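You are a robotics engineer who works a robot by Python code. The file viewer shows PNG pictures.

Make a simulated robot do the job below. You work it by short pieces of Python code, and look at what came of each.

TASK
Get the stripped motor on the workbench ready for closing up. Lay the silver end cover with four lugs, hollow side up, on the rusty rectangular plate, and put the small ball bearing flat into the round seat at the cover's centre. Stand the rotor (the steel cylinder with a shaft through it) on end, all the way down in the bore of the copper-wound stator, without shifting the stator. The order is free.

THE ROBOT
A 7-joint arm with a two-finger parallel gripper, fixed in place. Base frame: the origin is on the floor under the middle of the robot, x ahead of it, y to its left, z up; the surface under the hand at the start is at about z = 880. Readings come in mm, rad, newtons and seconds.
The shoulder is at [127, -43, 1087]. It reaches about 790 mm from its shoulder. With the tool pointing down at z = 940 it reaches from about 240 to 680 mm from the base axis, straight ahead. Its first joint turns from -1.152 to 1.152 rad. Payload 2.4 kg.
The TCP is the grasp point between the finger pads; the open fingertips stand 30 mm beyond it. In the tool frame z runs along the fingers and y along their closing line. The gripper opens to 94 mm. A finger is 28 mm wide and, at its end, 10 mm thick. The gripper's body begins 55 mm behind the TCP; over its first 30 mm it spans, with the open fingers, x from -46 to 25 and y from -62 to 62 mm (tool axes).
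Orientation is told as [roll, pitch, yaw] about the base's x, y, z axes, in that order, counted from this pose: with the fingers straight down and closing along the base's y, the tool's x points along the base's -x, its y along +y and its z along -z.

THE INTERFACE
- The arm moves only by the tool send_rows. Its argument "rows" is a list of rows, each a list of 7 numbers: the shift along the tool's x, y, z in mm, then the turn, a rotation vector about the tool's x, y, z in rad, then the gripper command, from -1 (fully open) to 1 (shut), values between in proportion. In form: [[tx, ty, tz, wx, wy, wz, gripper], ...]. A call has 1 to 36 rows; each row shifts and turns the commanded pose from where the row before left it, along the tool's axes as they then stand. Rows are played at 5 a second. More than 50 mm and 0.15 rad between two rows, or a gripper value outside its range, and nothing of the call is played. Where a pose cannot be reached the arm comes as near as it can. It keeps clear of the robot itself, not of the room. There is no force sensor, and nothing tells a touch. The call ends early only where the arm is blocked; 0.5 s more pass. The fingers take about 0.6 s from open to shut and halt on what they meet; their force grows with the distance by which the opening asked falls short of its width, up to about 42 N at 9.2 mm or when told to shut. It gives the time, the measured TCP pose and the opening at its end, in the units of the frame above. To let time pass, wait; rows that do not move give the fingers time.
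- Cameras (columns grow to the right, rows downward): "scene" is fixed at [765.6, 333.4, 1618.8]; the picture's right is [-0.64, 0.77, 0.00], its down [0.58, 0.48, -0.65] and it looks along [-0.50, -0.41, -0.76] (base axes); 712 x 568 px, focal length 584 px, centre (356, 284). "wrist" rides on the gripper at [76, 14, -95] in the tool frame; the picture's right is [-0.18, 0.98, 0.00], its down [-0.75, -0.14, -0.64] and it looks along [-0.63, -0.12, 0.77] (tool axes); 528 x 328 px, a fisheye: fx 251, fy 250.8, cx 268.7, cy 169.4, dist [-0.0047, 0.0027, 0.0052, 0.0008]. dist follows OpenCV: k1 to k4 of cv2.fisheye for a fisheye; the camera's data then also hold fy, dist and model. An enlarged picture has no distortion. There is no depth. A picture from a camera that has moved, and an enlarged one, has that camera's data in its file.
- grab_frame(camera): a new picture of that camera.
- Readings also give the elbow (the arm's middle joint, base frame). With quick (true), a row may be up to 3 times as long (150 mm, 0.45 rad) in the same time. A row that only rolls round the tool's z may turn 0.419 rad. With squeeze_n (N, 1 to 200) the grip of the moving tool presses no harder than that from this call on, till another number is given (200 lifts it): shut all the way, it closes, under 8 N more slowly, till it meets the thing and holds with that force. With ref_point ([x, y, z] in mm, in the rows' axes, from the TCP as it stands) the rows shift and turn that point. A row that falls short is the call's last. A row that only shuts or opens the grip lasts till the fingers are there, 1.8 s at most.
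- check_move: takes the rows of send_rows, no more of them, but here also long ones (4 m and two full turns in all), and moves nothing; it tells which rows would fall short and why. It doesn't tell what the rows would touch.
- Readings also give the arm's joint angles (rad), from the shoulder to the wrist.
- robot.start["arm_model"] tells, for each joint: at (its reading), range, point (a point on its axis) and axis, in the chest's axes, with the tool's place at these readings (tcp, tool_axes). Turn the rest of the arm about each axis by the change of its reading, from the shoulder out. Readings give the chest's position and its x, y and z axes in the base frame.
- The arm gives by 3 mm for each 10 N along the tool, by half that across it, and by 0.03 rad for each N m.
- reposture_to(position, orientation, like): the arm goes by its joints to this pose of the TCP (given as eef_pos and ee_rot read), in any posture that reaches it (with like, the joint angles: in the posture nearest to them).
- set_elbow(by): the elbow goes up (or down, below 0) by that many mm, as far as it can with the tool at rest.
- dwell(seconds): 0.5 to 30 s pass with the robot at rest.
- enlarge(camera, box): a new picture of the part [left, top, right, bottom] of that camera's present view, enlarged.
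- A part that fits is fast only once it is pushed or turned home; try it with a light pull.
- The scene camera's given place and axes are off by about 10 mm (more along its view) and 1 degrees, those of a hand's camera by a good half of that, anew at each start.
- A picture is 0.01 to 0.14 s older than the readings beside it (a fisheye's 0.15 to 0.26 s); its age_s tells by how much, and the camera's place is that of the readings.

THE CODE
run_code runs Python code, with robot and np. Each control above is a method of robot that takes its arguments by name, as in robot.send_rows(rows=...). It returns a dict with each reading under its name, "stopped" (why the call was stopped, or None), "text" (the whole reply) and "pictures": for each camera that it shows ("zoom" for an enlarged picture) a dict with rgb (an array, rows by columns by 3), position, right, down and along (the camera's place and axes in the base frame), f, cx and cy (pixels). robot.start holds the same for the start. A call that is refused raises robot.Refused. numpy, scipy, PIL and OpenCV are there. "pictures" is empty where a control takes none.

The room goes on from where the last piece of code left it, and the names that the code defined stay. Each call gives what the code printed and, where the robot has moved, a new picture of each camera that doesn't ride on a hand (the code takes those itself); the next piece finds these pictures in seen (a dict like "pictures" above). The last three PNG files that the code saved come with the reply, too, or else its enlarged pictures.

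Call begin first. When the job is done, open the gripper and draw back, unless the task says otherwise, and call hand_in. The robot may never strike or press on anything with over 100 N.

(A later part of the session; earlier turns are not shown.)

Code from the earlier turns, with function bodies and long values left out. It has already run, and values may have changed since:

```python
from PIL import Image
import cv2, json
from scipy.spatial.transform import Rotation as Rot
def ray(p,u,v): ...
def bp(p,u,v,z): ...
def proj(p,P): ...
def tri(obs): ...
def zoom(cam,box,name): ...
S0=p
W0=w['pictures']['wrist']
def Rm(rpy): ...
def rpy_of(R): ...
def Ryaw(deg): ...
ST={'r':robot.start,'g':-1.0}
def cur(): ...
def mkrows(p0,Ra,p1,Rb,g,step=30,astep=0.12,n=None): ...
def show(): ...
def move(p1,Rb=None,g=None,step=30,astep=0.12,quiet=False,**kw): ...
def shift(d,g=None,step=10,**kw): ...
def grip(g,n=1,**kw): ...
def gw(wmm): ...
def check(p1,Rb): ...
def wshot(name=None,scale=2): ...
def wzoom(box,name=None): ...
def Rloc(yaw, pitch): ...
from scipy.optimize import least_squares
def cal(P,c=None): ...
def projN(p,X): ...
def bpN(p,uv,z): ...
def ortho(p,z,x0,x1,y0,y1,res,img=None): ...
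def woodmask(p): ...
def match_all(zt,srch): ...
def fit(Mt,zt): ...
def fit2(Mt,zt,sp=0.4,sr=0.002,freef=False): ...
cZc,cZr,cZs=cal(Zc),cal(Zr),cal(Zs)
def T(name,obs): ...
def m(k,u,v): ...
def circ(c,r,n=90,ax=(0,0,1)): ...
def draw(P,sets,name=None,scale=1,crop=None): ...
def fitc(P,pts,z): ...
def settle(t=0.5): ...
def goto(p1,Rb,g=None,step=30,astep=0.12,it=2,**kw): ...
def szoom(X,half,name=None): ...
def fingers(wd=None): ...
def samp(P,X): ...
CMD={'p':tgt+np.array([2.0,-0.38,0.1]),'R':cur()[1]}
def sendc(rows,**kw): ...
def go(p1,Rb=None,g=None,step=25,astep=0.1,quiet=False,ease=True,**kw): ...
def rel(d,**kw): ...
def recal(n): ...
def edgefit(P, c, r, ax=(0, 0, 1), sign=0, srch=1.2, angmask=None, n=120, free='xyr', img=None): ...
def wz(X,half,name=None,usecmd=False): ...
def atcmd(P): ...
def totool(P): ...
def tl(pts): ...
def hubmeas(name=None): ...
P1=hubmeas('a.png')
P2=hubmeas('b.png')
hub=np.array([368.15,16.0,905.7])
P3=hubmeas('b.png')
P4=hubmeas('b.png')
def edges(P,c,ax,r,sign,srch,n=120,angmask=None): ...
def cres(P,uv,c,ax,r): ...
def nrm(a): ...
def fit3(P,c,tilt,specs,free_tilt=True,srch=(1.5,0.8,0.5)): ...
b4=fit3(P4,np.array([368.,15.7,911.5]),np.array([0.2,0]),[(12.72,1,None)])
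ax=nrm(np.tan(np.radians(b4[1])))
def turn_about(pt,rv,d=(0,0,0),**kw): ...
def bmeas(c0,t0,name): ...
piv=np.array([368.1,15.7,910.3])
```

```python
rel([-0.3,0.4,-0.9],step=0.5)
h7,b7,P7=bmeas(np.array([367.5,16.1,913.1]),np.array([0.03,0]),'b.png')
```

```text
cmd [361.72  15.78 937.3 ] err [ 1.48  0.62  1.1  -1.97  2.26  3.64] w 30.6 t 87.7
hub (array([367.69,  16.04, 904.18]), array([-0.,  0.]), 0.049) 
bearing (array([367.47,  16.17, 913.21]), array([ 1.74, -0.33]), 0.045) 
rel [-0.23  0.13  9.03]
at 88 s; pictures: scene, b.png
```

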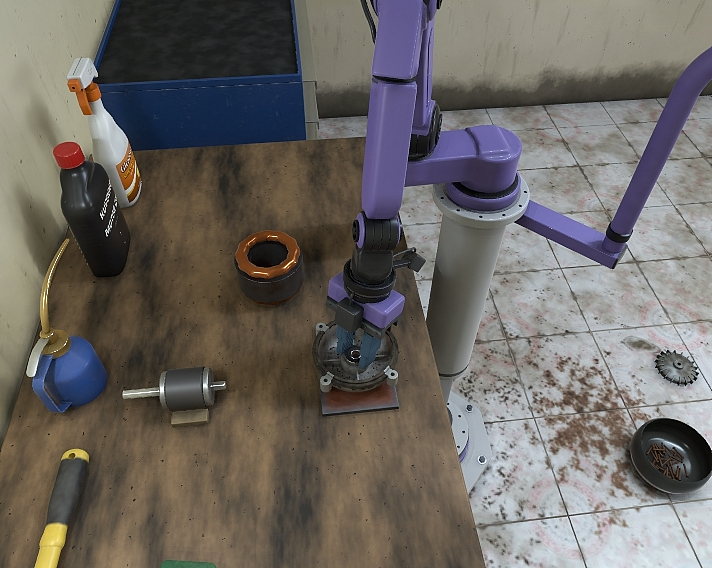

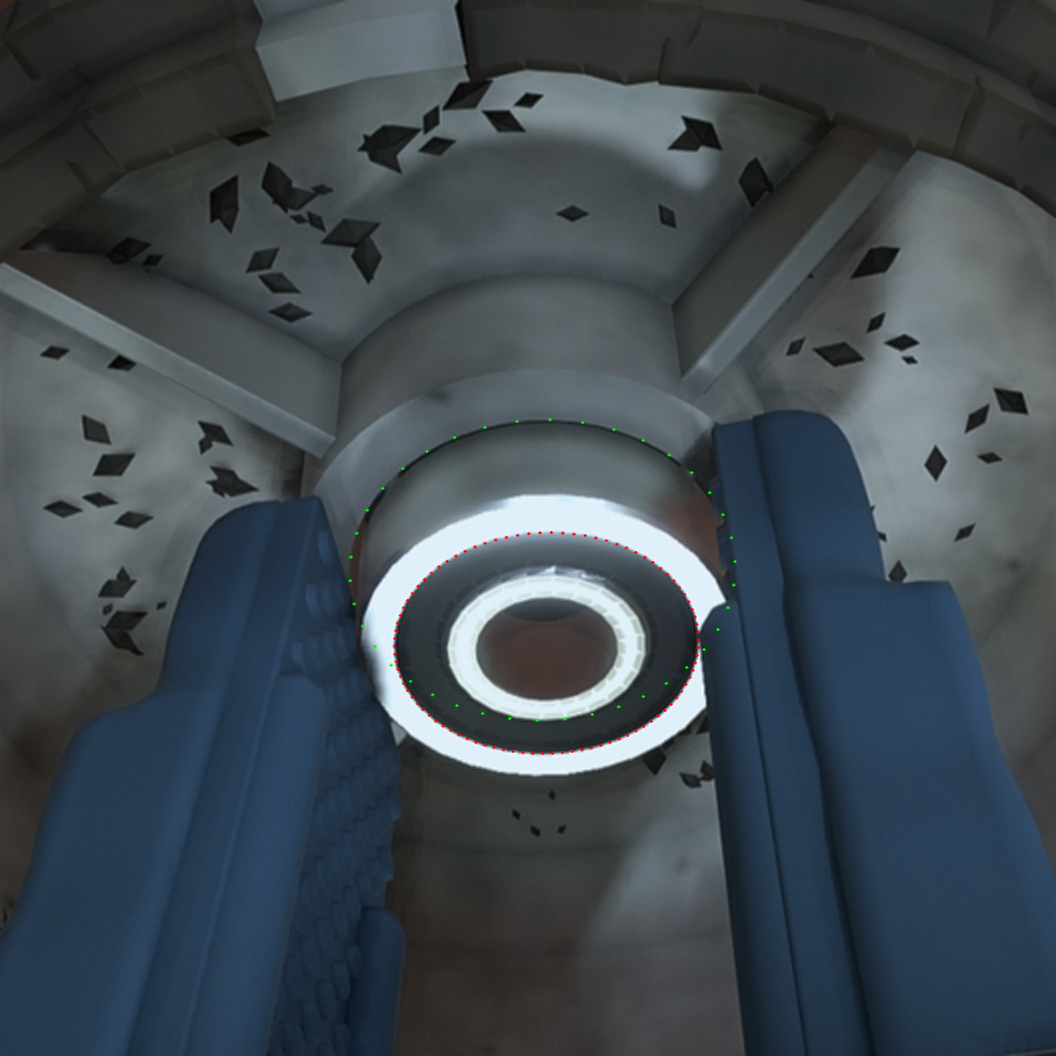

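```python
rel([0.1,0,-0.9],step=0.5)
h8,b8,P8=bmeas(np.array([367.6,16.1,912.3]),np.array([0.03,0]),'b.png')
A=szoom(hub,24,'a.png')
```

```text
cmd [361.82  15.78 936.4 ] err [ 1.48  0.32  3.2  -1.97  1.26  3.64] w 30.6 t 88.7
hub (array([367.67,  15.93, 903.67]), array([ 0., -0.]), 0.05) 
bearing (array([367.52,  16.17, 912.35]), array([ 1.72, -0.36]), 0.05) 
rel [-0.15  0.24  8.68]
at 89 s; pictures: scene, b.png, a.png
```

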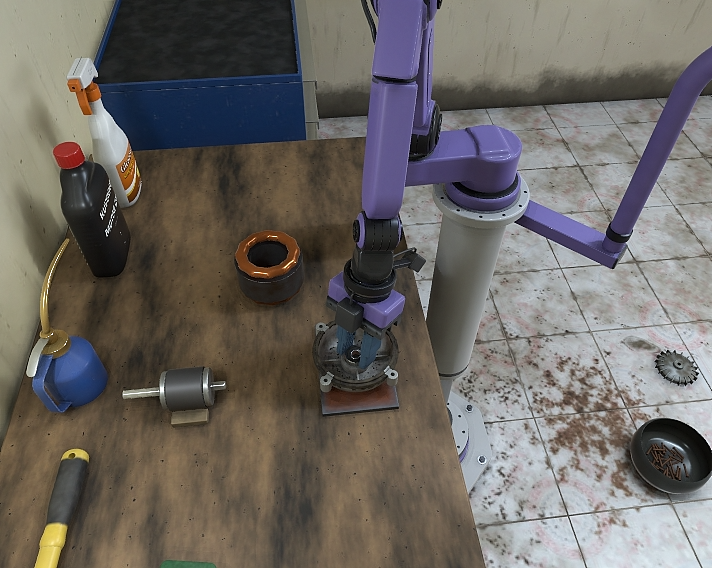

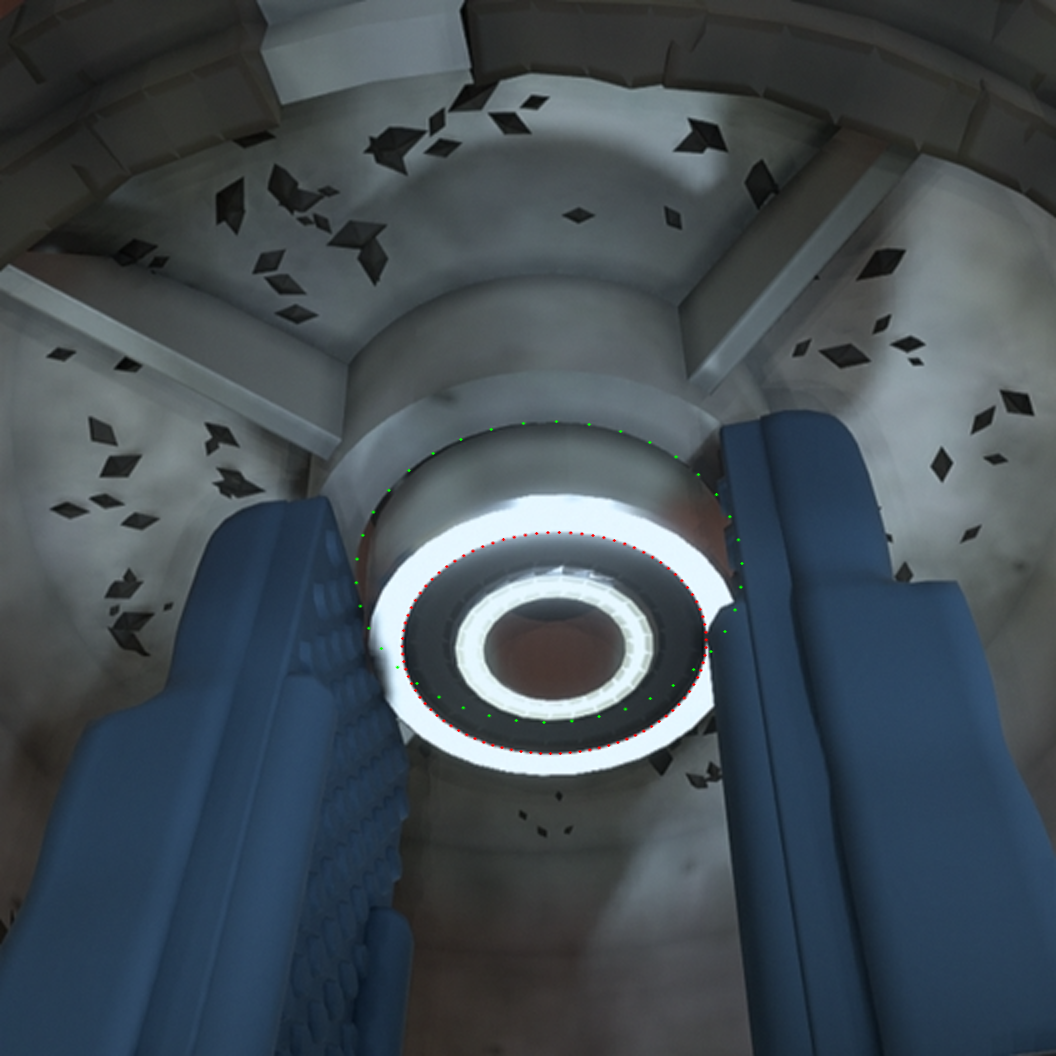

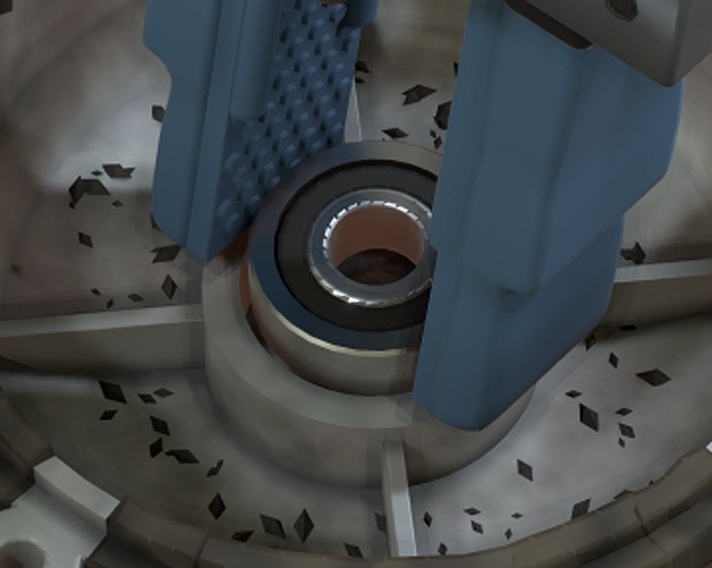

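```python
rel([0,0,1.2],step=0.6)
grip(gw(38),n=3); settle(0.5)
rel([0,0,12],step=4)
K=wz(hub,70,'b.png')
go([367,16,985],Ryaw(0),step=12)
K=wz(hub,45,'c.png')
A=szoom(hub,24,'a.png')
```

```text
cmd [361.82  15.78 937.6 ] err [ 1.58  0.32  2.   -1.97  2.26  3.64] w 30.6 t 90.3
t 91.7 pos [362.3, 15.8, 938.6] rot [-0.002, -0.179, 0.004] w 37.9 q [0.742, -1.182, 0.401, 2.403, -0.414, 0.19, 0.836]
cmd [361.82  15.78 949.6 ] err [-0.02  0.12  0.5  -1.98  4.26  3.64] w 37.9 t 93.4
cmd [367.  16. 985.] err [-1.2   1.3   1.9   2.99  4.01  4.99] w 37.9 t 95.2
at 96 s; pictures: scene, b.png, c.png, a.png
```

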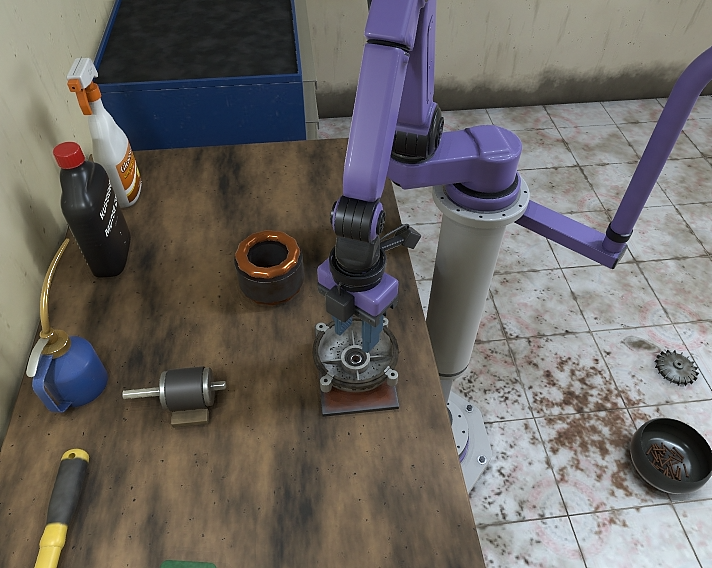

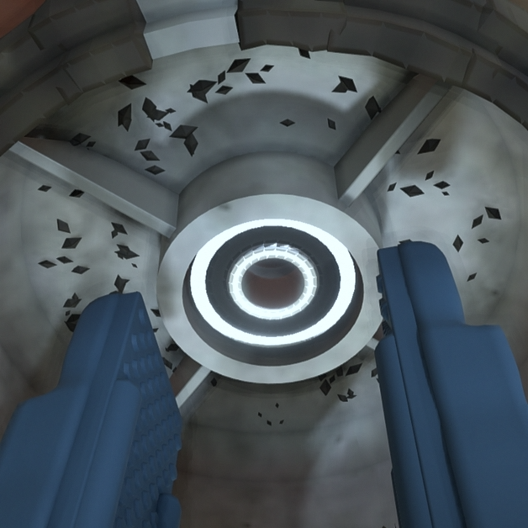

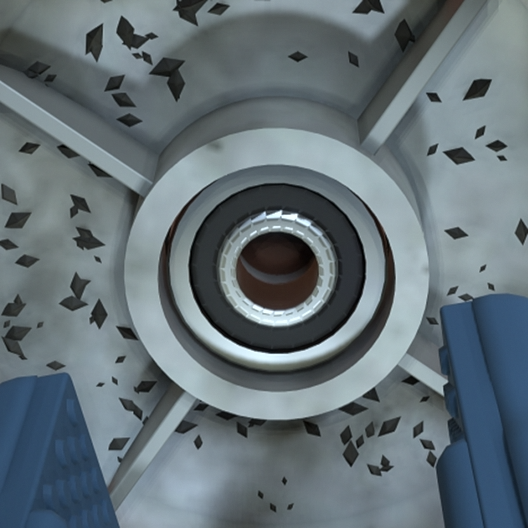

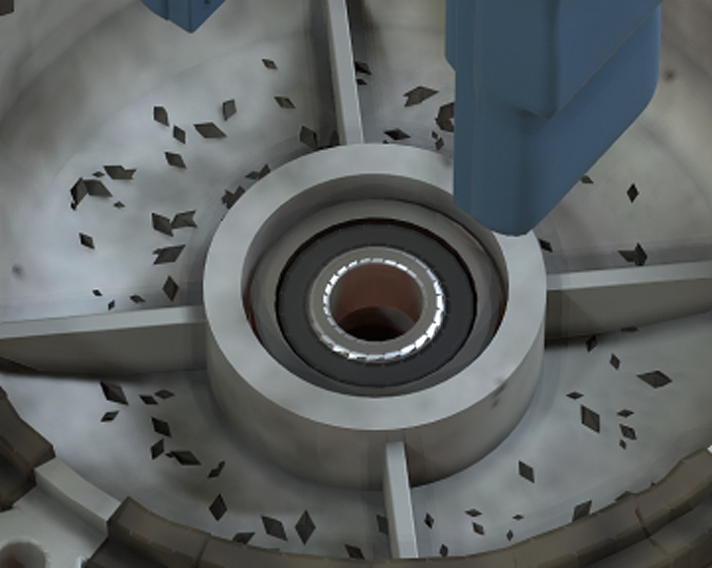

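```python
P=atcmd(K)
print('hub',fit3(P,np.array([367.5,15.8,906.]),np.zeros(2),[(21.45,-1,None),(16.78,1,None)],True,srch=(2,1,0.5)))
print('bearing',fit3(P,np.array([367.5,15.8,901.]),np.zeros(2),[(12.72,1,None)],srch=(2,1,0.5)))
go([367,16,1060],g=-1,step=20)
SV=[]
sc=np.array([325,-197,950.])
for P_,yaw,pit in (([340,-170,1070],-0.6,0.0),([350,-190,1070],-1.2,0.2),([330,-190,1060],0.0,0.45)):
    print(robot.check_move(rows=mkrows(CMD['p'],CMD['R'],P_,Rloc(yaw,pit),-1,n=12))['text'])
    go(P_,Rloc(yaw,pit))
    v=wz(sc,95); SV.append(atcmd(v))
Image.fromarray(np.hstack([v['rgb'] for v in SV])).save('a.png')
```

```text
hub (array([368.27,  15.83, 904.88]), array([-46.13,  12.53]), 0.052)
bearing (array([368.4 ,  15.86, 901.46]), array([-45.32,  12.6 ]), 0.033)
cmd [ 367.   16. 1060.] err [ 0.4   1.6  -0.2   2.99  4.01  4.99] w 93.6 t 97.4
every row is in reach
cmd [ 340. -170. 1070.] err [ 1.3  -0.5   1.5   0.04  3.61  4.  ] w 93.6 t 99.9
every row is in reach
cmd [ 350. -190. 1070.] err [ 1.    0.4  -0.3   6.3   0.36  3.6 ] w 93.6 t 102.4
every row is in reach
cmd [ 330. -190. 1060.] err [ 1.3  -0.3  -0.6   4.5   3.   -3.18] w 93.6 t 106.3
at 107 s; pictures: scene, a.png
```

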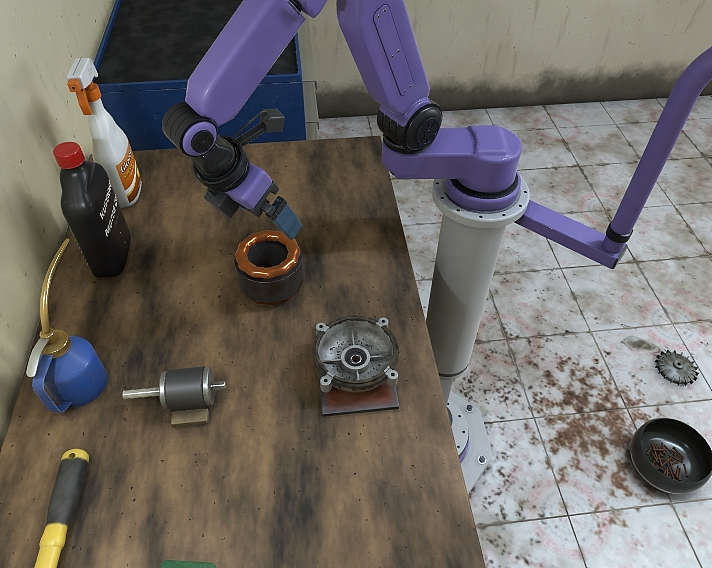

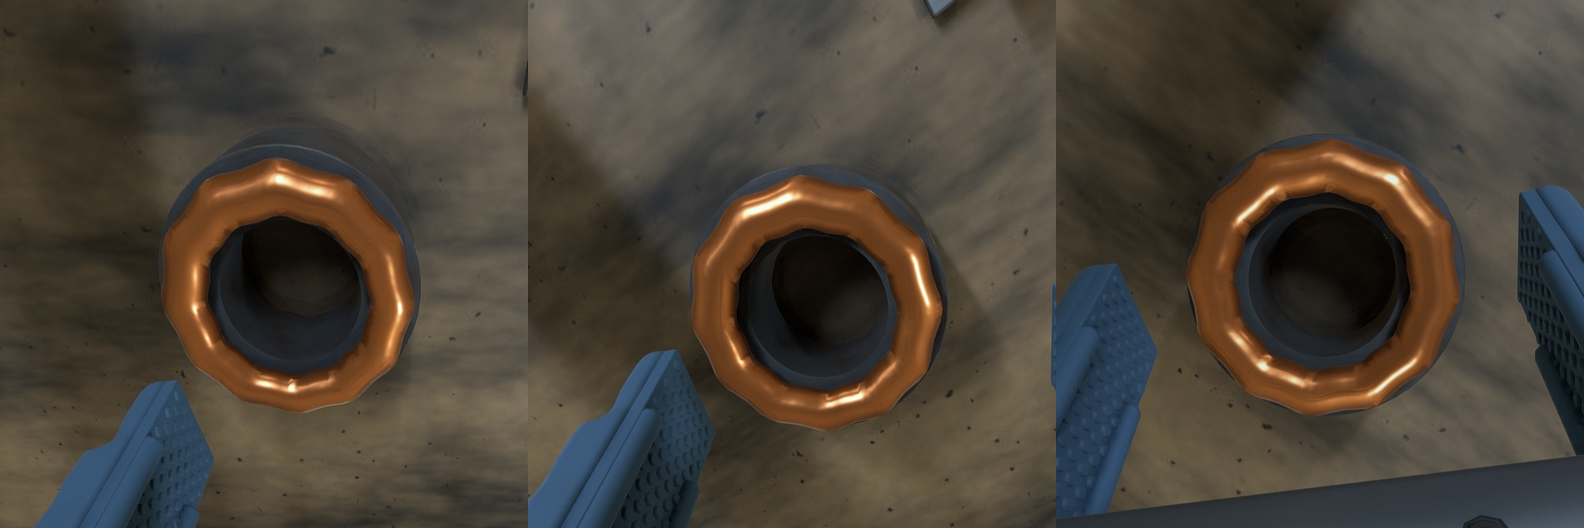

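```python
print('hub',fit3(P,np.array([367.5,15.8,906.]),np.zeros(2),[(21.45,-1,None),(16.78,1,None)],False,srch=(2,1,0.5)))
print('bearing',fit3(P,np.array([367.5,15.8,901.]),np.zeros(2),[(12.72,1,None)],False,srch=(2,1,0.5)))
def bright(P,gam=0.5):
    Q=dict(P); Q['rgb']=(255*(P['rgb']/255.)**gam).astype(np.uint8); return Q
v=wz(sc,55); SV.append(atcmd(v))
Image.fromarray(cv2.resize(bright(SV[3])['rgb'],None,fx=2,fy=2,interpolation=cv2.INTER_CUBIC)).save('a.png')
Image.fromarray(cv2.resize(bright(SV[0])['rgb'][100:430,130:460],None,fx=3,fy=3,interpolation=cv2.INTER_CUBIC)).save('b.png')
Zs2=szoom(sc,48); Image.fromarray(bright(Zs2)['rgb']).save('c.png')
```

```text
hub (array([369.06,  15.66, 905.74]), array([-0.,  0.]), 0.036)
bearing (array([368.95,  15.73, 901.65]), array([-0.,  0.]), 0.035)
at 107 s; pictures: scene, a.png, b.png, c.png
```

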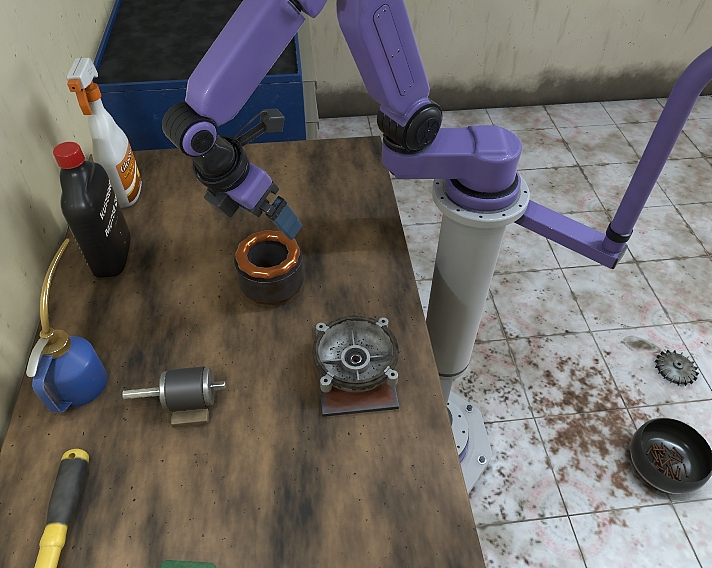

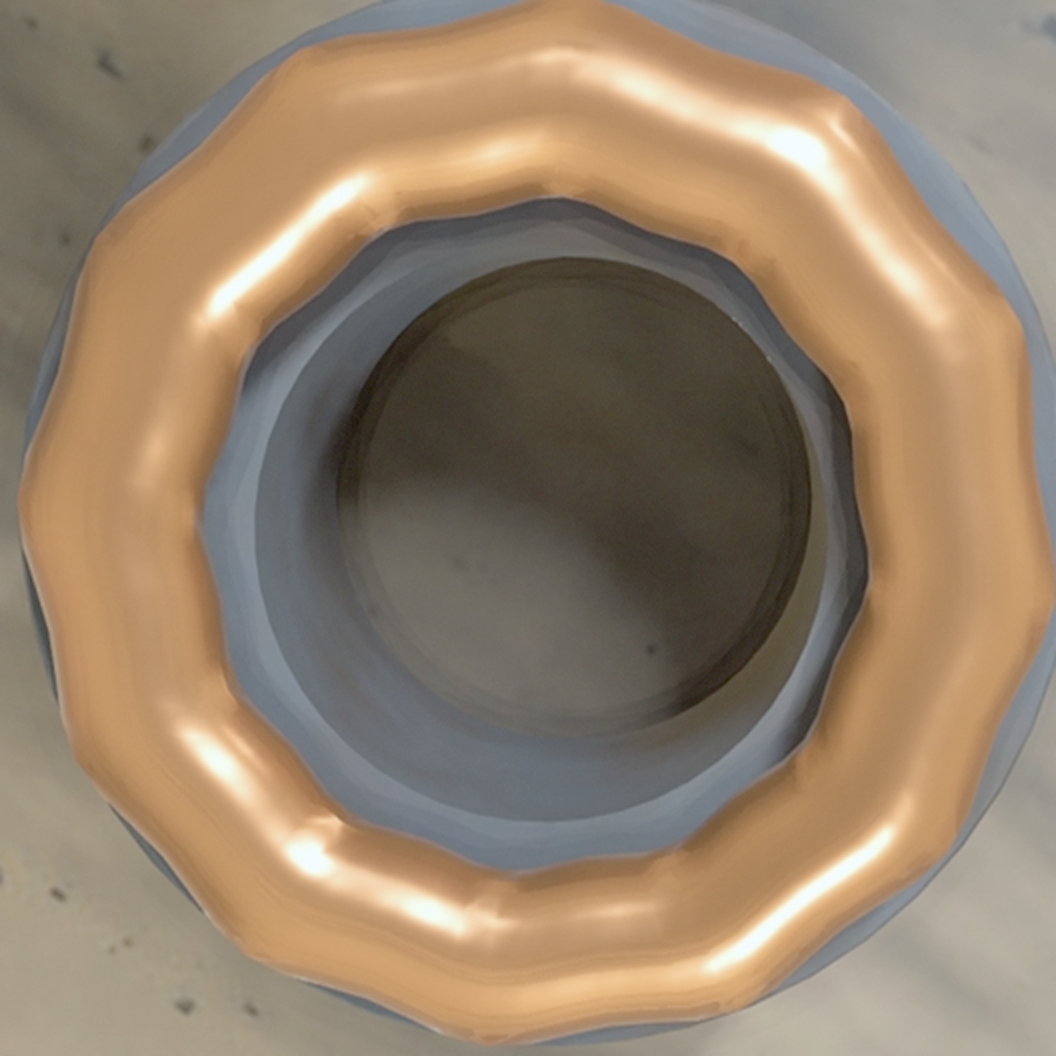

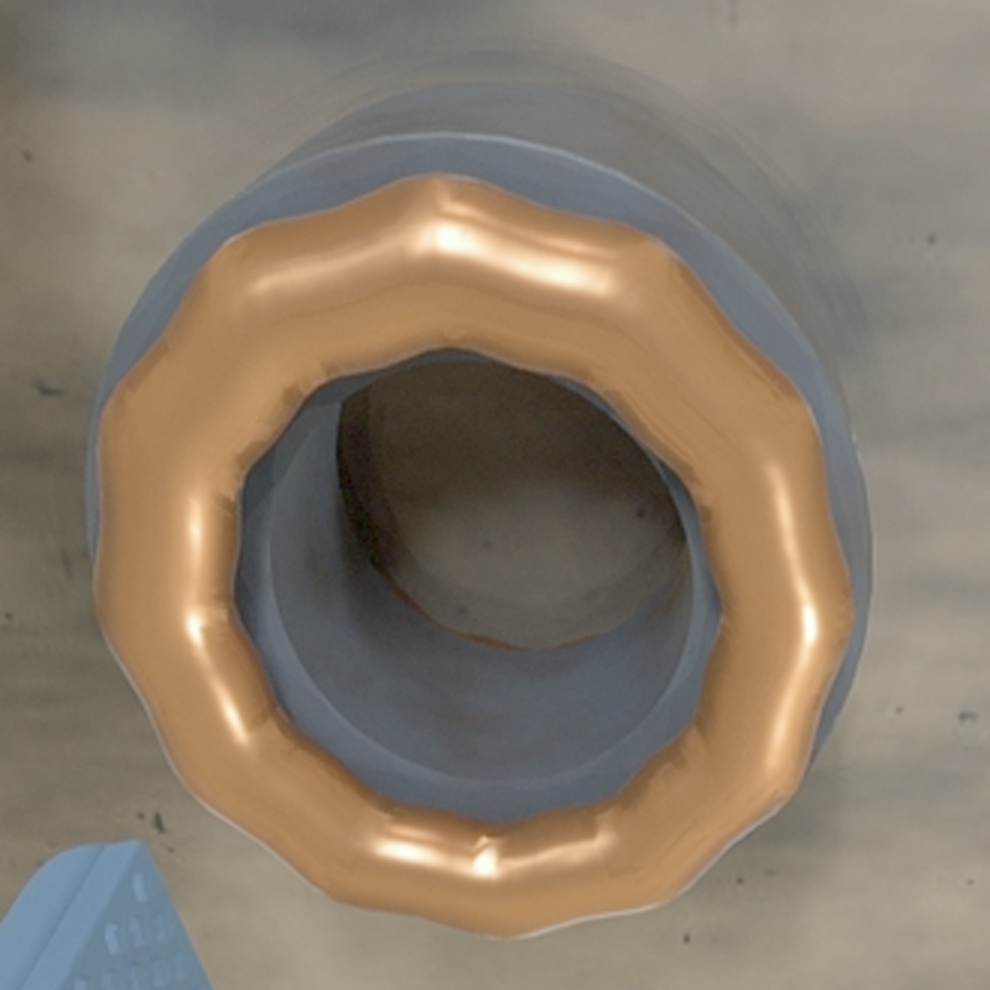

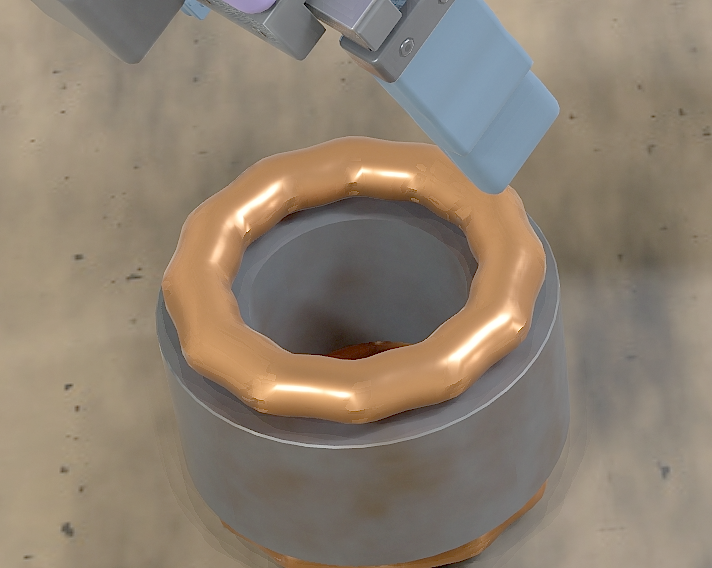

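```python
def s2(pts): return (np.array(pts,float)+.5)/2-.5
def s3(pts): return (np.array(pts,float)+.5)/3-.5+[130,100]
Z=np.array([0,0,1.])
boreTop=[(SV[3],s2([(255,530),(275,425),(340,330),(440,273),(560,257),(680,283),(770,360),(825,540),(800,660),(720,762),(560,820),(420,795),(310,705)])),
 (SV[0],s3([(270,545),(290,640),(360,735),(490,782),(600,750),(670,680),(693,590),(660,470),(570,385),(450,362)])),
 (Zs2,np.array([(262,265),(300,234),(360,219),(420,231),(455,258)],float))]
outer=[(SV[0],s3([(300,160),(430,133),(560,153),(680,215),(790,330),(855,440)])),(Zs2,np.array([(158,330),(185,385),(250,432),(340,447),(430,434),(510,385),(550,330)],float))]
boreBot=[(SV[3],s2([(337,480),(365,600),(450,700),(590,738),(700,705),(790,600),(812,490)]))]
def rs(a):
    r=[cres(P_,uv,np.array([a[0],a[1],a[2]]),Z,a[3]) for P_,uv in boreTop]+[cres(P_,uv,np.array([a[0],a[1],a[4]]),Z,a[5]) for P_,uv in outer]+[cres(P_,uv,np.array([a[0],a[1],a[6]]),Z,a[3]) for P_,uv in boreBot]
    return np.concatenate(r)
s=least_squares(rs,[325,-197,945,30,945,54,895],loss='soft_l1',f_scale=0.3); print(s.x,np.round(s.fun,1))
stat=s.x.copy()
for P_,uv in boreTop[:2]: print(fitc(P_,uv,stat[2]))
RV=[]
rc=np.array([560,-135,909.])
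go([450,-120,1060],Rloc(-0.78,0.0))
for P_,yaw,pit in (([545,-120,1020],-0.78,0.3),([540,-150,1020],0.78,0.25)):
    print(robot.check_move(rows=mkrows(CMD['p'],CMD['R'],P_,Rloc(yaw,pit),-1,n=12))['text'])
    go(P_,Rloc(yaw,pit))
    v=wz(rc,95); RV.append(atcmd(v))
Image.fromarray(cv2.resize(RV[0]['rgb'],None,fx=2,fy=2,interpolation=cv2.INTER_CUBIC)).save('a.png')
Image.fromarray(cv2.resize(RV[1]['rgb'],None,fx=2,fy=2,interpolation=cv2.INTER_CUBIC)).save('b.png')
```

```text
[ 324.82 -197.8   944.62   29.65  944.97   55.02  895.95] [ 0.5  0.4 -0.  -0.9 -1.2 -0.3 -0.2 -0.4 -0.1  0.2  0.1  0.5  0.7 -0.4
 -0.8 -0.3 -0.4 -0.8  0.   0.5  1.1  1.2  0.5  0.2  0.5  0.4 -0.2 -0.
  0.3  0.4  0.3 -0.  -0.5  0.7 -0.9 -1.  -0.  -0.1  0.8 -0.2 -0.1  0.5
 -0.2 -0.   0.   0.1 -0.3 -0.4]
(array([ 325.27, -198.24,   29.63]), np.float64(0.67))
(array([ 324.63, -196.97,   29.7 ]), np.float64(0.53))
cmd [ 450. -120. 1060.] err [ 1.3   1.6   0.7   2.81  5.67 -2.99] w 93.6 t 109.9
every row is in reach
cmd [ 545. -120. 1020.] err [ 1.    2.8   2.5   2.72 -2.68  0.82] w 93.6 t 111.8
every row is in reach
cmd [ 540. -150. 1020.] err [ 0.2   0.3   0.   -1.42  2.81  0.75] w 93.6 t 116.2
at 117 s; pictures: scene, a.png, b.png
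```

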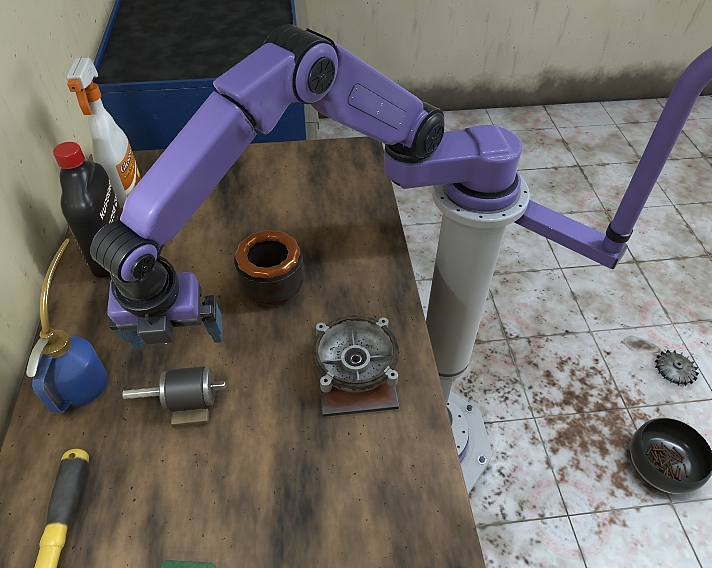

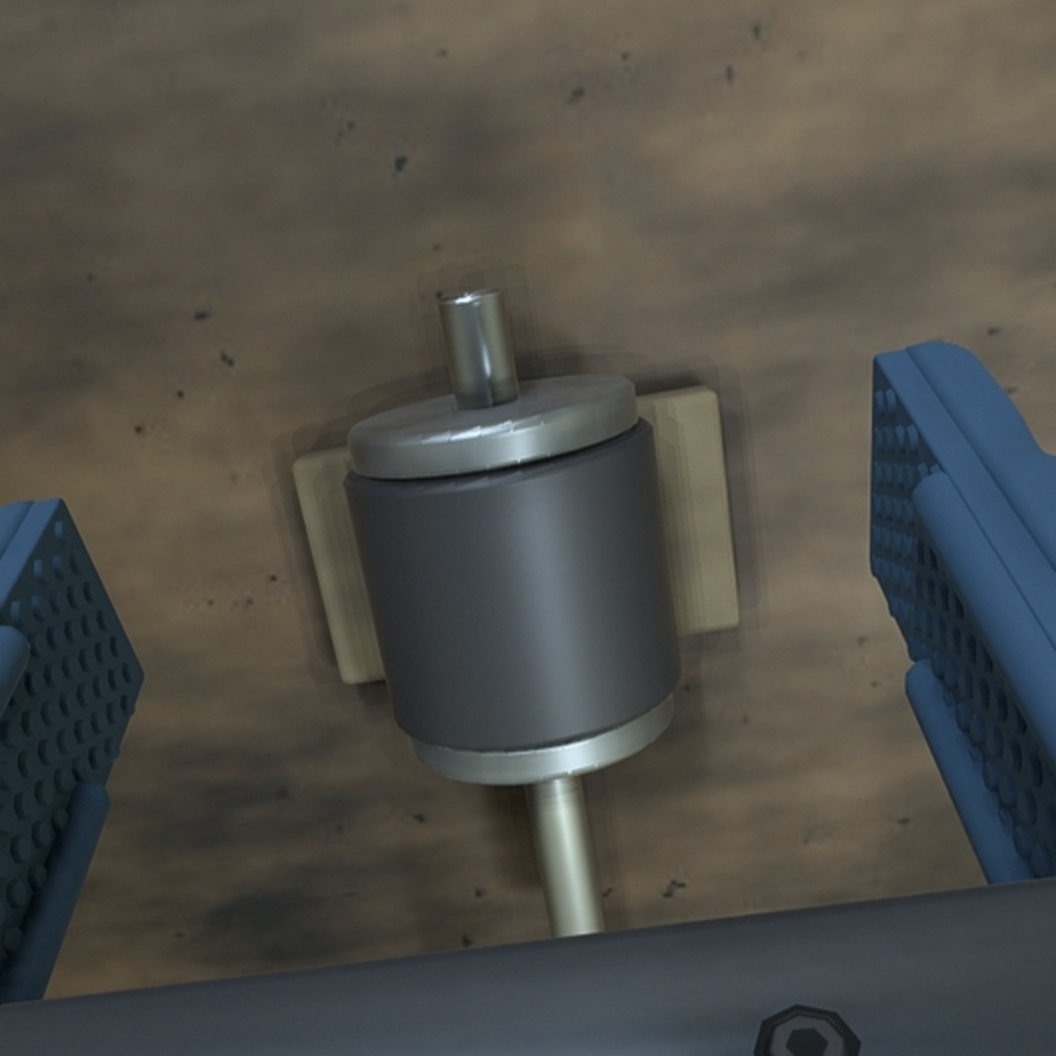

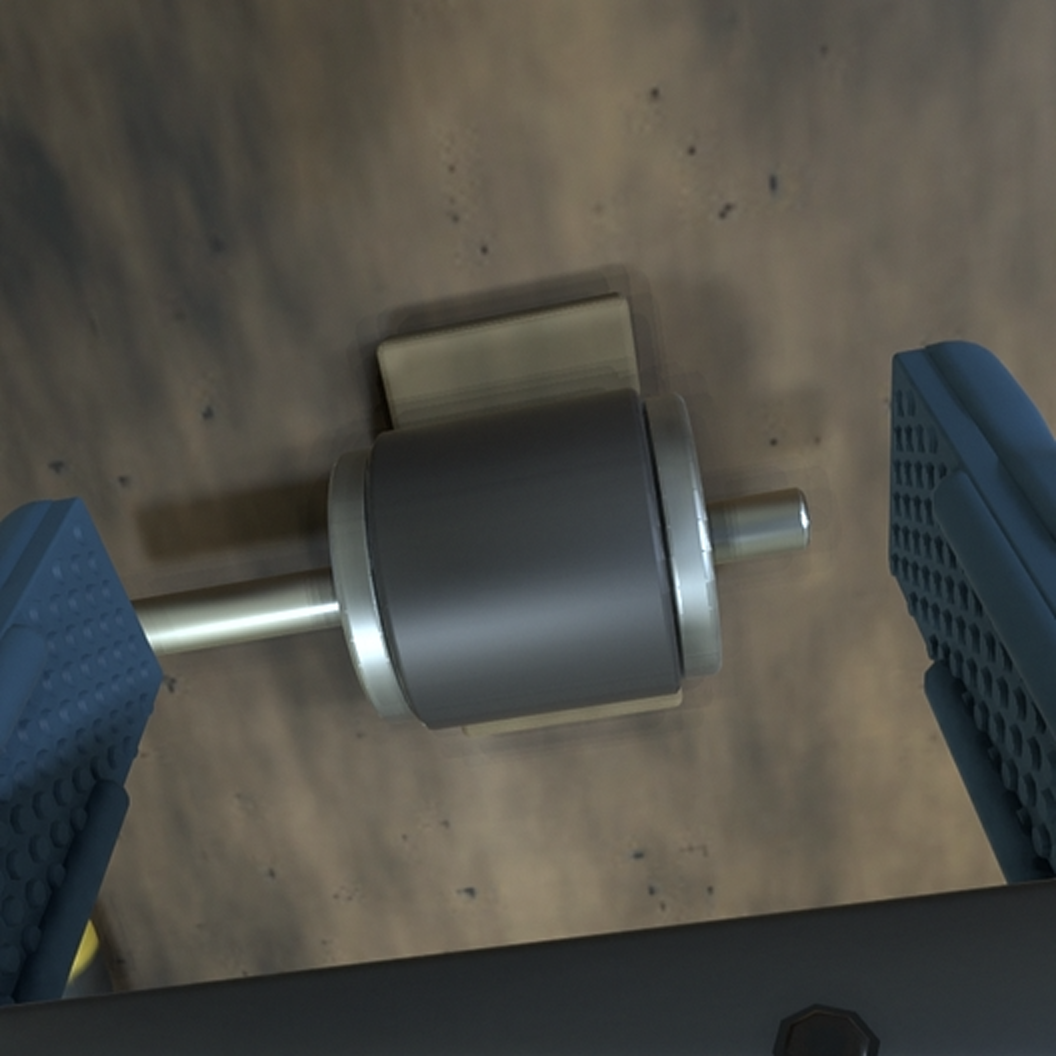

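```python
def rays(P,uv):
    uv=np.atleast_2d(np.array(uv,float))
    d=((uv[:,0:1]-P['cx'])/P['f'])*P['right']+((uv[:,1:2]-P['cy'])/P['f'])*P['down']+P['along']
    return d/np.linalg.norm(d,axis=1)[:,None]
def ldist(P,uv,c,a):
    d=rays(P,uv); n=np.cross(d,a); n/=np.linalg.norm(n,axis=1)[:,None]
    return np.abs(n@(c-P['position']))
body=[(cZr,[(310,154),(400,145),(495,135),(330,389),(420,381),(500,374)]),(RV[0],s2([(347,500),(370,610),(394,712),(653,430),(667,550),(681,675)])),(RV[1],s2([(390,432),(510,410),(630,390),(440,727),(560,711),(670,696)]))]
shaft=[(cZr,[(60,272),(240,255),(60,321),(240,304),(570,224),(615,219),(580,270),(620,265)]),(RV[0],s2([(441,310),(455,395),(499,295),(517,385),(527,790),(553,930),(582,780),(604,925)])),(RV[1],s2([(140,600),(325,569),(165,655),(335,629),(715,503),(790,489),(720,563),(800,547)]))]
def f(a):
    c=np.array([a[0],-135,a[1]]); ax=np.array([np.cos(a[2]),np.sin(a[2]),0])
    return np.concatenate([ldist(P_,uv,c,ax)-a[3] for P_,uv in body]+[ldist(P_,uv,c,ax)-a[4] for P_,uv in shaft])
s=least_squares(f,[560,909,-0.78,28,6]); print(s.x,np.degrees(s.x[2]),s.fun.round(1))
rc0=np.array([s.x[0],-135,s.x[1]]); ra=np.array([np.cos(s.x[2]),np.sin(s.x[2]),0]); Rr=s.x[3]
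def along(P,u,v,r):
    # axial coordinate where the ray meets the cylinder of radius r
    d=rays(P,[(u,v)])[0]; o=P['position']-rc0
    dp=d-ra*(d@ra); op=o-ra*(o@ra)
    A_=dp@dp;B_=2*dp@op;C_=op@op-r*r; t=(-B_-np.sqrt(max(B_*B_-4*A_*C_,0)))/(2*A_)
    return round(float((o+t*d)@ra),1)
print('long end',along(cZr,42,297,5.5),'ring L',along(cZr,251,270,26.5),'core L',along(cZr,283,270,28),'core S',along(cZr,497,250,28),'ring S',along(cZr,530,248,26.5),'short end',along(cZr,623,241,5.5))
P_=RV[1]
print('ring L',along(P_,170,300,26.5),'core L',along(P_,187,297,28),'core S',along(P_,333,272,28),'ring S',along(P_,356,269,26.5),'short end',along(P_,405,259,5.5))
```

```text
[558.31 907.83  -0.78  29.17   5.76] -44.84849367594995 [-0.5 -0.4 -0.1 -0.1  0.1  0.4  0.6  0.8  0.6 -0.4 -0.5 -0.8 -0.1 -0.1
 -0.5 -0.1  0.4  0.7  0.  -0.1  0.3  0.5 -0.4 -0.3  0.4  0.2  0.2  0.5
 -1.  -0.4  0.4  0.3 -0.3 -0.6 -0.1 -0.3  0.4  0.8 -0.5 -0.3  0.4 -0.1]
long end 88.3 ring L 32.8 core L 25.0 core S -25.5 ring S -33.1 short end -52.0
ring L 32.6 core L 26.0 core S -25.2 ring S -33.1 short end -52.7
at 117 s; pictures: none, as the robot has not moved
```

```python
go([500,-110,1040],Rloc(-0.78,-0.35))
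settle()
F1=atcmd(wshot('a.png'))
cS=cal(S0)
for n,(u,v,z) in dict(canbody=(75,380,915),cancap=(55,342,975),bottle=(108,262,880),botcap=(68,152,1090)).items(): print(n,bp(cS,u,v,z))
```

```text
cmd [ 500. -110. 1040.] err [ 1.3  -0.1   0.5   2.11  2.13 -0.  ] w 93.6 t 120.8
canbody [ 650.25 -265.39  915.  ]
cancap [ 640.44 -289.79  975.  ]
bottle [ 468.22 -456.98  880.  ]
botcap [ 445.89 -479.2  1090.  ]
at 121 s; pictures: scene, a.png
```

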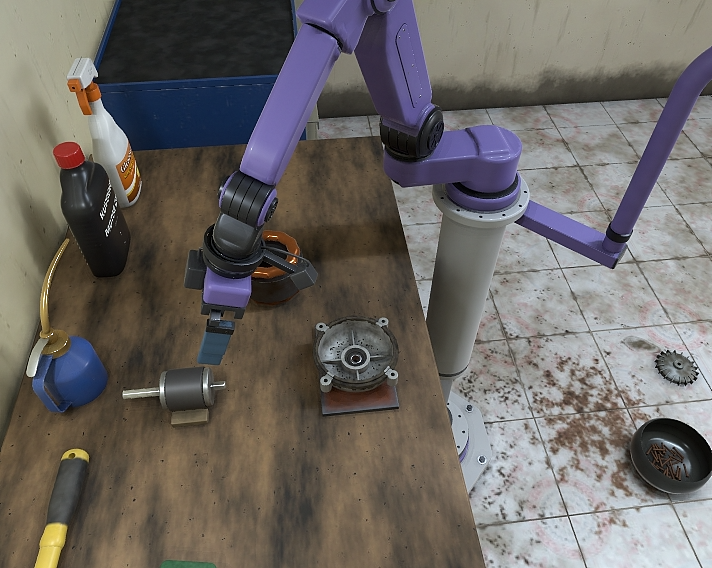

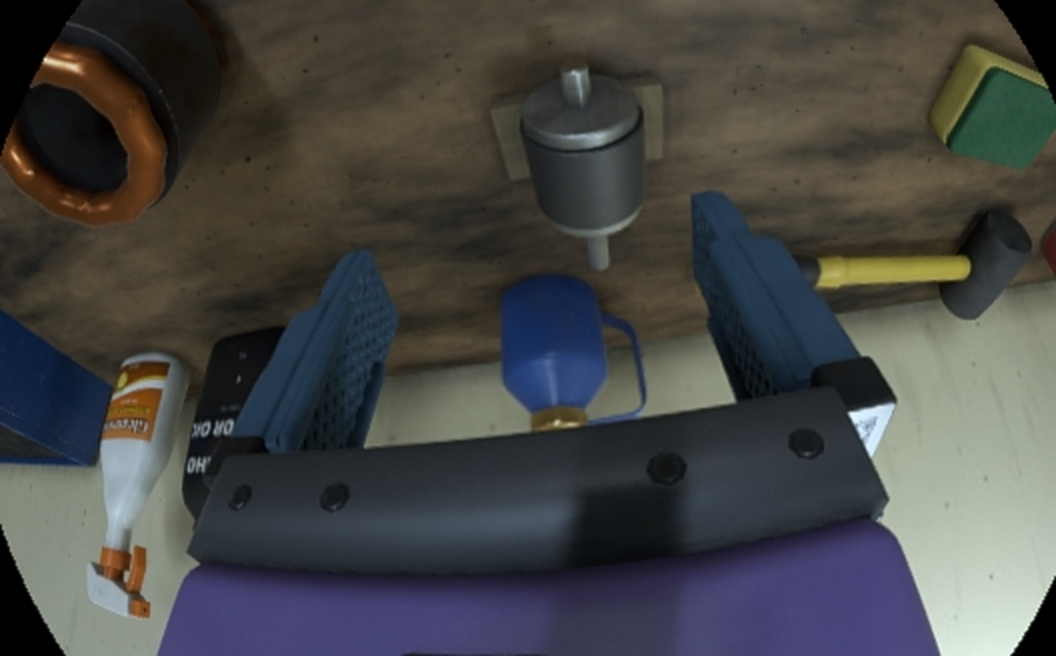

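```python
cW0=cal(W0)
T('cap',[(cS,55,344),(F1,279,210)])
T('spouttip',[(cS,68,240),(cW0,49,243.5)])
T('botcap',[(cS,68,152),(cS,68,152.1),(F1,120,260)]) if False else None
AM=robot.start['arm_model']; CH=np.array(robot.start['chest position'])
def fk(q):
    R=np.eye(3);t=np.zeros(3);pts=[]
    for i in range(7):
        p_=np.array(AM['point'][i]);a_=np.array(AM['axis'][i]);a_=a_/np.linalg.norm(a_)
        pts.append(R@p_+t+CH)
        Ri=Rot.from_rotvec(a_*(q[i]-AM['at'][i])).as_matrix()
        t=t+R@(p_-Ri@p_);R=R@Ri
    return R@np.array(AM['tcp'])+t+CH,R@np.array(AM['tool_axes']).T,np.array(pts)
print(fk(ST['r']['joint angles'])[0],CMD['p'])
RG=np.array(AM['range'])
def ik(p_,R_,q0):
    f=lambda q:np.r_[fk(q)[0]-p_,200*Rot.from_matrix(fk(q)[1]@R_.T).as_rotvec(),0.5*(q-q0)]
    s=least_squares(f,np.clip(q0,RG[:,0]+.06,RG[:,1]-.06),bounds=(RG[:,0]+.05,RG[:,1]-.05)); return s.x,np.linalg.norm(s.fun[:6]).round(1)
yr=np.degrees(np.arctan2(ra[1],ra[0]))
def Rt(yawdeg,pitdeg): return Rloc(np.radians(yawdeg),np.radians(pitdeg))
q=np.array([0.6,-0.3,0.8,1.4,0,0.9,-2.4])
for nm,p_,R_ in [('flip',[558,-135,930],Rt(yr+180,0)),('g25',[509,-86,960],Rt(yr+180,25)),('grasp',[509,-86,915],Rt(yr+180,52)),('r30',[520,-97,965],Rt(yr+180,22)),('r60',[556,-133,1000],Rt(yr+180,-8)),('air',[450,-150,1080],Rt(yr+180,-38)),('hover',[335,-208,1090],Rt(yr+180,-38)),('in',[335,-208,1003],Rt(yr+180,-38))]:
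    q,e=ik(np.array(p_,float),R_,q); print(nm,q,e,'tool z',R_[:,2],'elbow',fk(q)[2][3].round(0),'wrist',fk(q)[2][5].round(0))
```

```text
Traceback (most recent call last):
  File "code37", line 2, in <module>
    cW0=cal(W0)
  File "code5", line 9, in cal
    c=CAL[P['cam']] if c is None else c
          ~^^^^^^^
KeyError: 'cam'
at 121 s; pictures: none, as the robot has not moved
```

```python
W0['cam']='wrist'; cW0=cal(W0)
T('cap',[(cS,55,344),(F1,279,210)])
T('spouttip',[(cS,68,240),(cW0,49,243.5)])
AM=robot.start['arm_model']; CH=np.array(robot.start['chest position'])
def fk(q):
    R=np.eye(3);t=np.zeros(3);pts=[]
    for i in range(7):
        p_=np.array(AM['point'][i]);a_=np.array(AM['axis'][i]);a_=a_/np.linalg.norm(a_)
        pts.append(R@p_+t+CH)
        Ri=Rot.from_rotvec(a_*(q[i]-AM['at'][i])).as_matrix()
        t=t+R@(p_-Ri@p_);R=R@Ri
    return R@np.array(AM['tcp'])+t+CH,R@np.array(AM['tool_axes']).T,np.array(pts)
print(fk(ST['r']['joint angles'])[0],CMD['p'],ST['r']['joint angles'])
RG=np.array(AM['range'])
def ik(p_,R_,q0):
    f=lambda q:np.r_[fk(q)[0]-p_,200*Rot.from_matrix(fk(q)[1]@R_.T).as_rotvec(),0.5*(q-q0)]
    s=least_squares(f,np.clip(q0,RG[:,0]+.06,RG[:,1]-.06),bounds=(RG[:,0]+.05,RG[:,1]-.05)); return s.x,np.linalg.norm(s.fun[:6]).round(1)
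yr=np.degrees(np.arctan2(ra[1],ra[0]))
def Rt(yawdeg,pitdeg): return Rloc(np.radians(yawdeg),np.radians(pitdeg))
q=np.array([0.6,-0.3,0.8,1.4,0,0.9,-2.4])
for nm,p_,R_ in [('flip',[558,-135,930],Rt(yr+180,0)),('g25',[509,-86,960],Rt(yr+180,25)),('grasp',[509,-86,915],Rt(yr+180,52)),('r30',[520,-97,965],Rt(yr+180,22)),('r60',[556,-133,1000],Rt(yr+180,-8)),('air',[450,-150,1080],Rt(yr+180,-38)),('hover',[335,-208,1090],Rt(yr+180,-38)),('in',[335,-208,1003],Rt(yr+180,-38))]:
    q,e=ik(np.array(p_,float),R_,q); print(nm,q,e,'tool z',R_[:,2],'elbow',fk(q)[2][3].round(0),'wrist',fk(q)[2][5].round(0))
```

```text
cap [ 643.55 -281.17  980.31] [array([0.1, 0.5]), array([-0.3,  0.3])]
spouttip [ 545.79 -347.76 1060.76] [array([0. , 0.1]), array([-0.,  0.])]
[ 501.21 -109.2  1040.4 ] [ 500. -110. 1040.] [0.731, -0.81, 0.38, 1.895, -0.424, 0.679, 1.162]
flip [ 0.54 -0.4   0.84  1.49  0.    0.81 -2.51] 0.0 tool z [ 0.  0. -1.] elbow [ 347. -104. 1294.] wrist [ 558. -135. 1128.]
g25 [ 0.79 -0.98  0.6   1.93 -0.83  0.49 -1.45] 0.0 tool z [ 0.3  -0.3  -0.91] elbow [ 278.  -60. 1345.] wrist [ 450.  -27. 1139.]
grasp [ 1.07 -1.47  0.9   1.89 -1.66  0.82 -0.45] 0.0 tool z [ 0.56 -0.56 -0.62] elbow [ 290.  -22. 1280.] wrist [ 398.   24. 1037.]
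r30 [ 0.98 -1.15  0.67  1.75 -0.59  0.58 -1.71] 0.0 tool z [ 0.27 -0.26 -0.93] elbow [ 272.  -78. 1332.] wrist [ 467.  -45. 1149.]
r60 [ 0.88 -0.78  0.86  1.15  0.09  1.23 -2.49] 0.0 tool z [-0.1   0.1  -0.99] elbow [ 323. -127. 1289.] wrist [ 576. -152. 1196.]
air [ 0.96 -0.7   0.75  1.21  0.31  1.77 -2.66] 0.0 tool z [-0.44  0.43 -0.79] elbow [ 287. -168. 1314.] wrist [ 536. -236. 1236.]
hover [ 1.07 -0.61  0.47  1.66  0.2   1.64 -2.87] 0.0 tool z [-0.44  0.43 -0.79] elbow [ 205. -187. 1367.] wrist [ 421. -294. 1246.]
in [ 1.07 -0.61  0.64  1.75  0.2   1.39 -2.92] 0.0 tool z [-0.44  0.43 -0.79] elbow [ 240. -204. 1337.] wrist [ 421. -294. 1159.]
at 121 s; pictures: none, as the robot has not moved
```

```python
def rotor_pts(c,a,n=40):
    return [np.vstack([circ(c+a*s_,r_,n,a) for s_,r_ in ((-25.5,29),(25.5,29))]),np.vstack([circ(c+a*s_,r_,n,a) for s_,r_ in ((-33,27),(33,27))]),np.vstack([circ(c+a*s_,5.75,16,a) for s_ in (-52.3,88.3)])]
rc0[2]=909
gp=rc0+3*ra
go([gp[0],gp[1],1000],Rt(yr,0),g=gw(78))
go([gp[0],gp[1],965],step=12)
v=atcmd(wz(tl([0,0,35])[0],110)); draw(v,rotor_pts(rc0,ra)+[fingers()],'b.png',2)
A=szoom(rc0,60); draw(A,rotor_pts(rc0,ra)+[fingers()],'a.png')
```

```text
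cmd [ 560.44 -137.12 1000.  ] err [ 0.66  0.02  0.7  -1.44  4.24  4.76] w 78.3 t 122.9
cmd [ 560.44 -137.12  965.  ] err [ 1.06  0.52 -0.8  -3.56  4.93  4.76] w 78.3 t 124.2
at 125 s; pictures: scene, b.png, a.png
```

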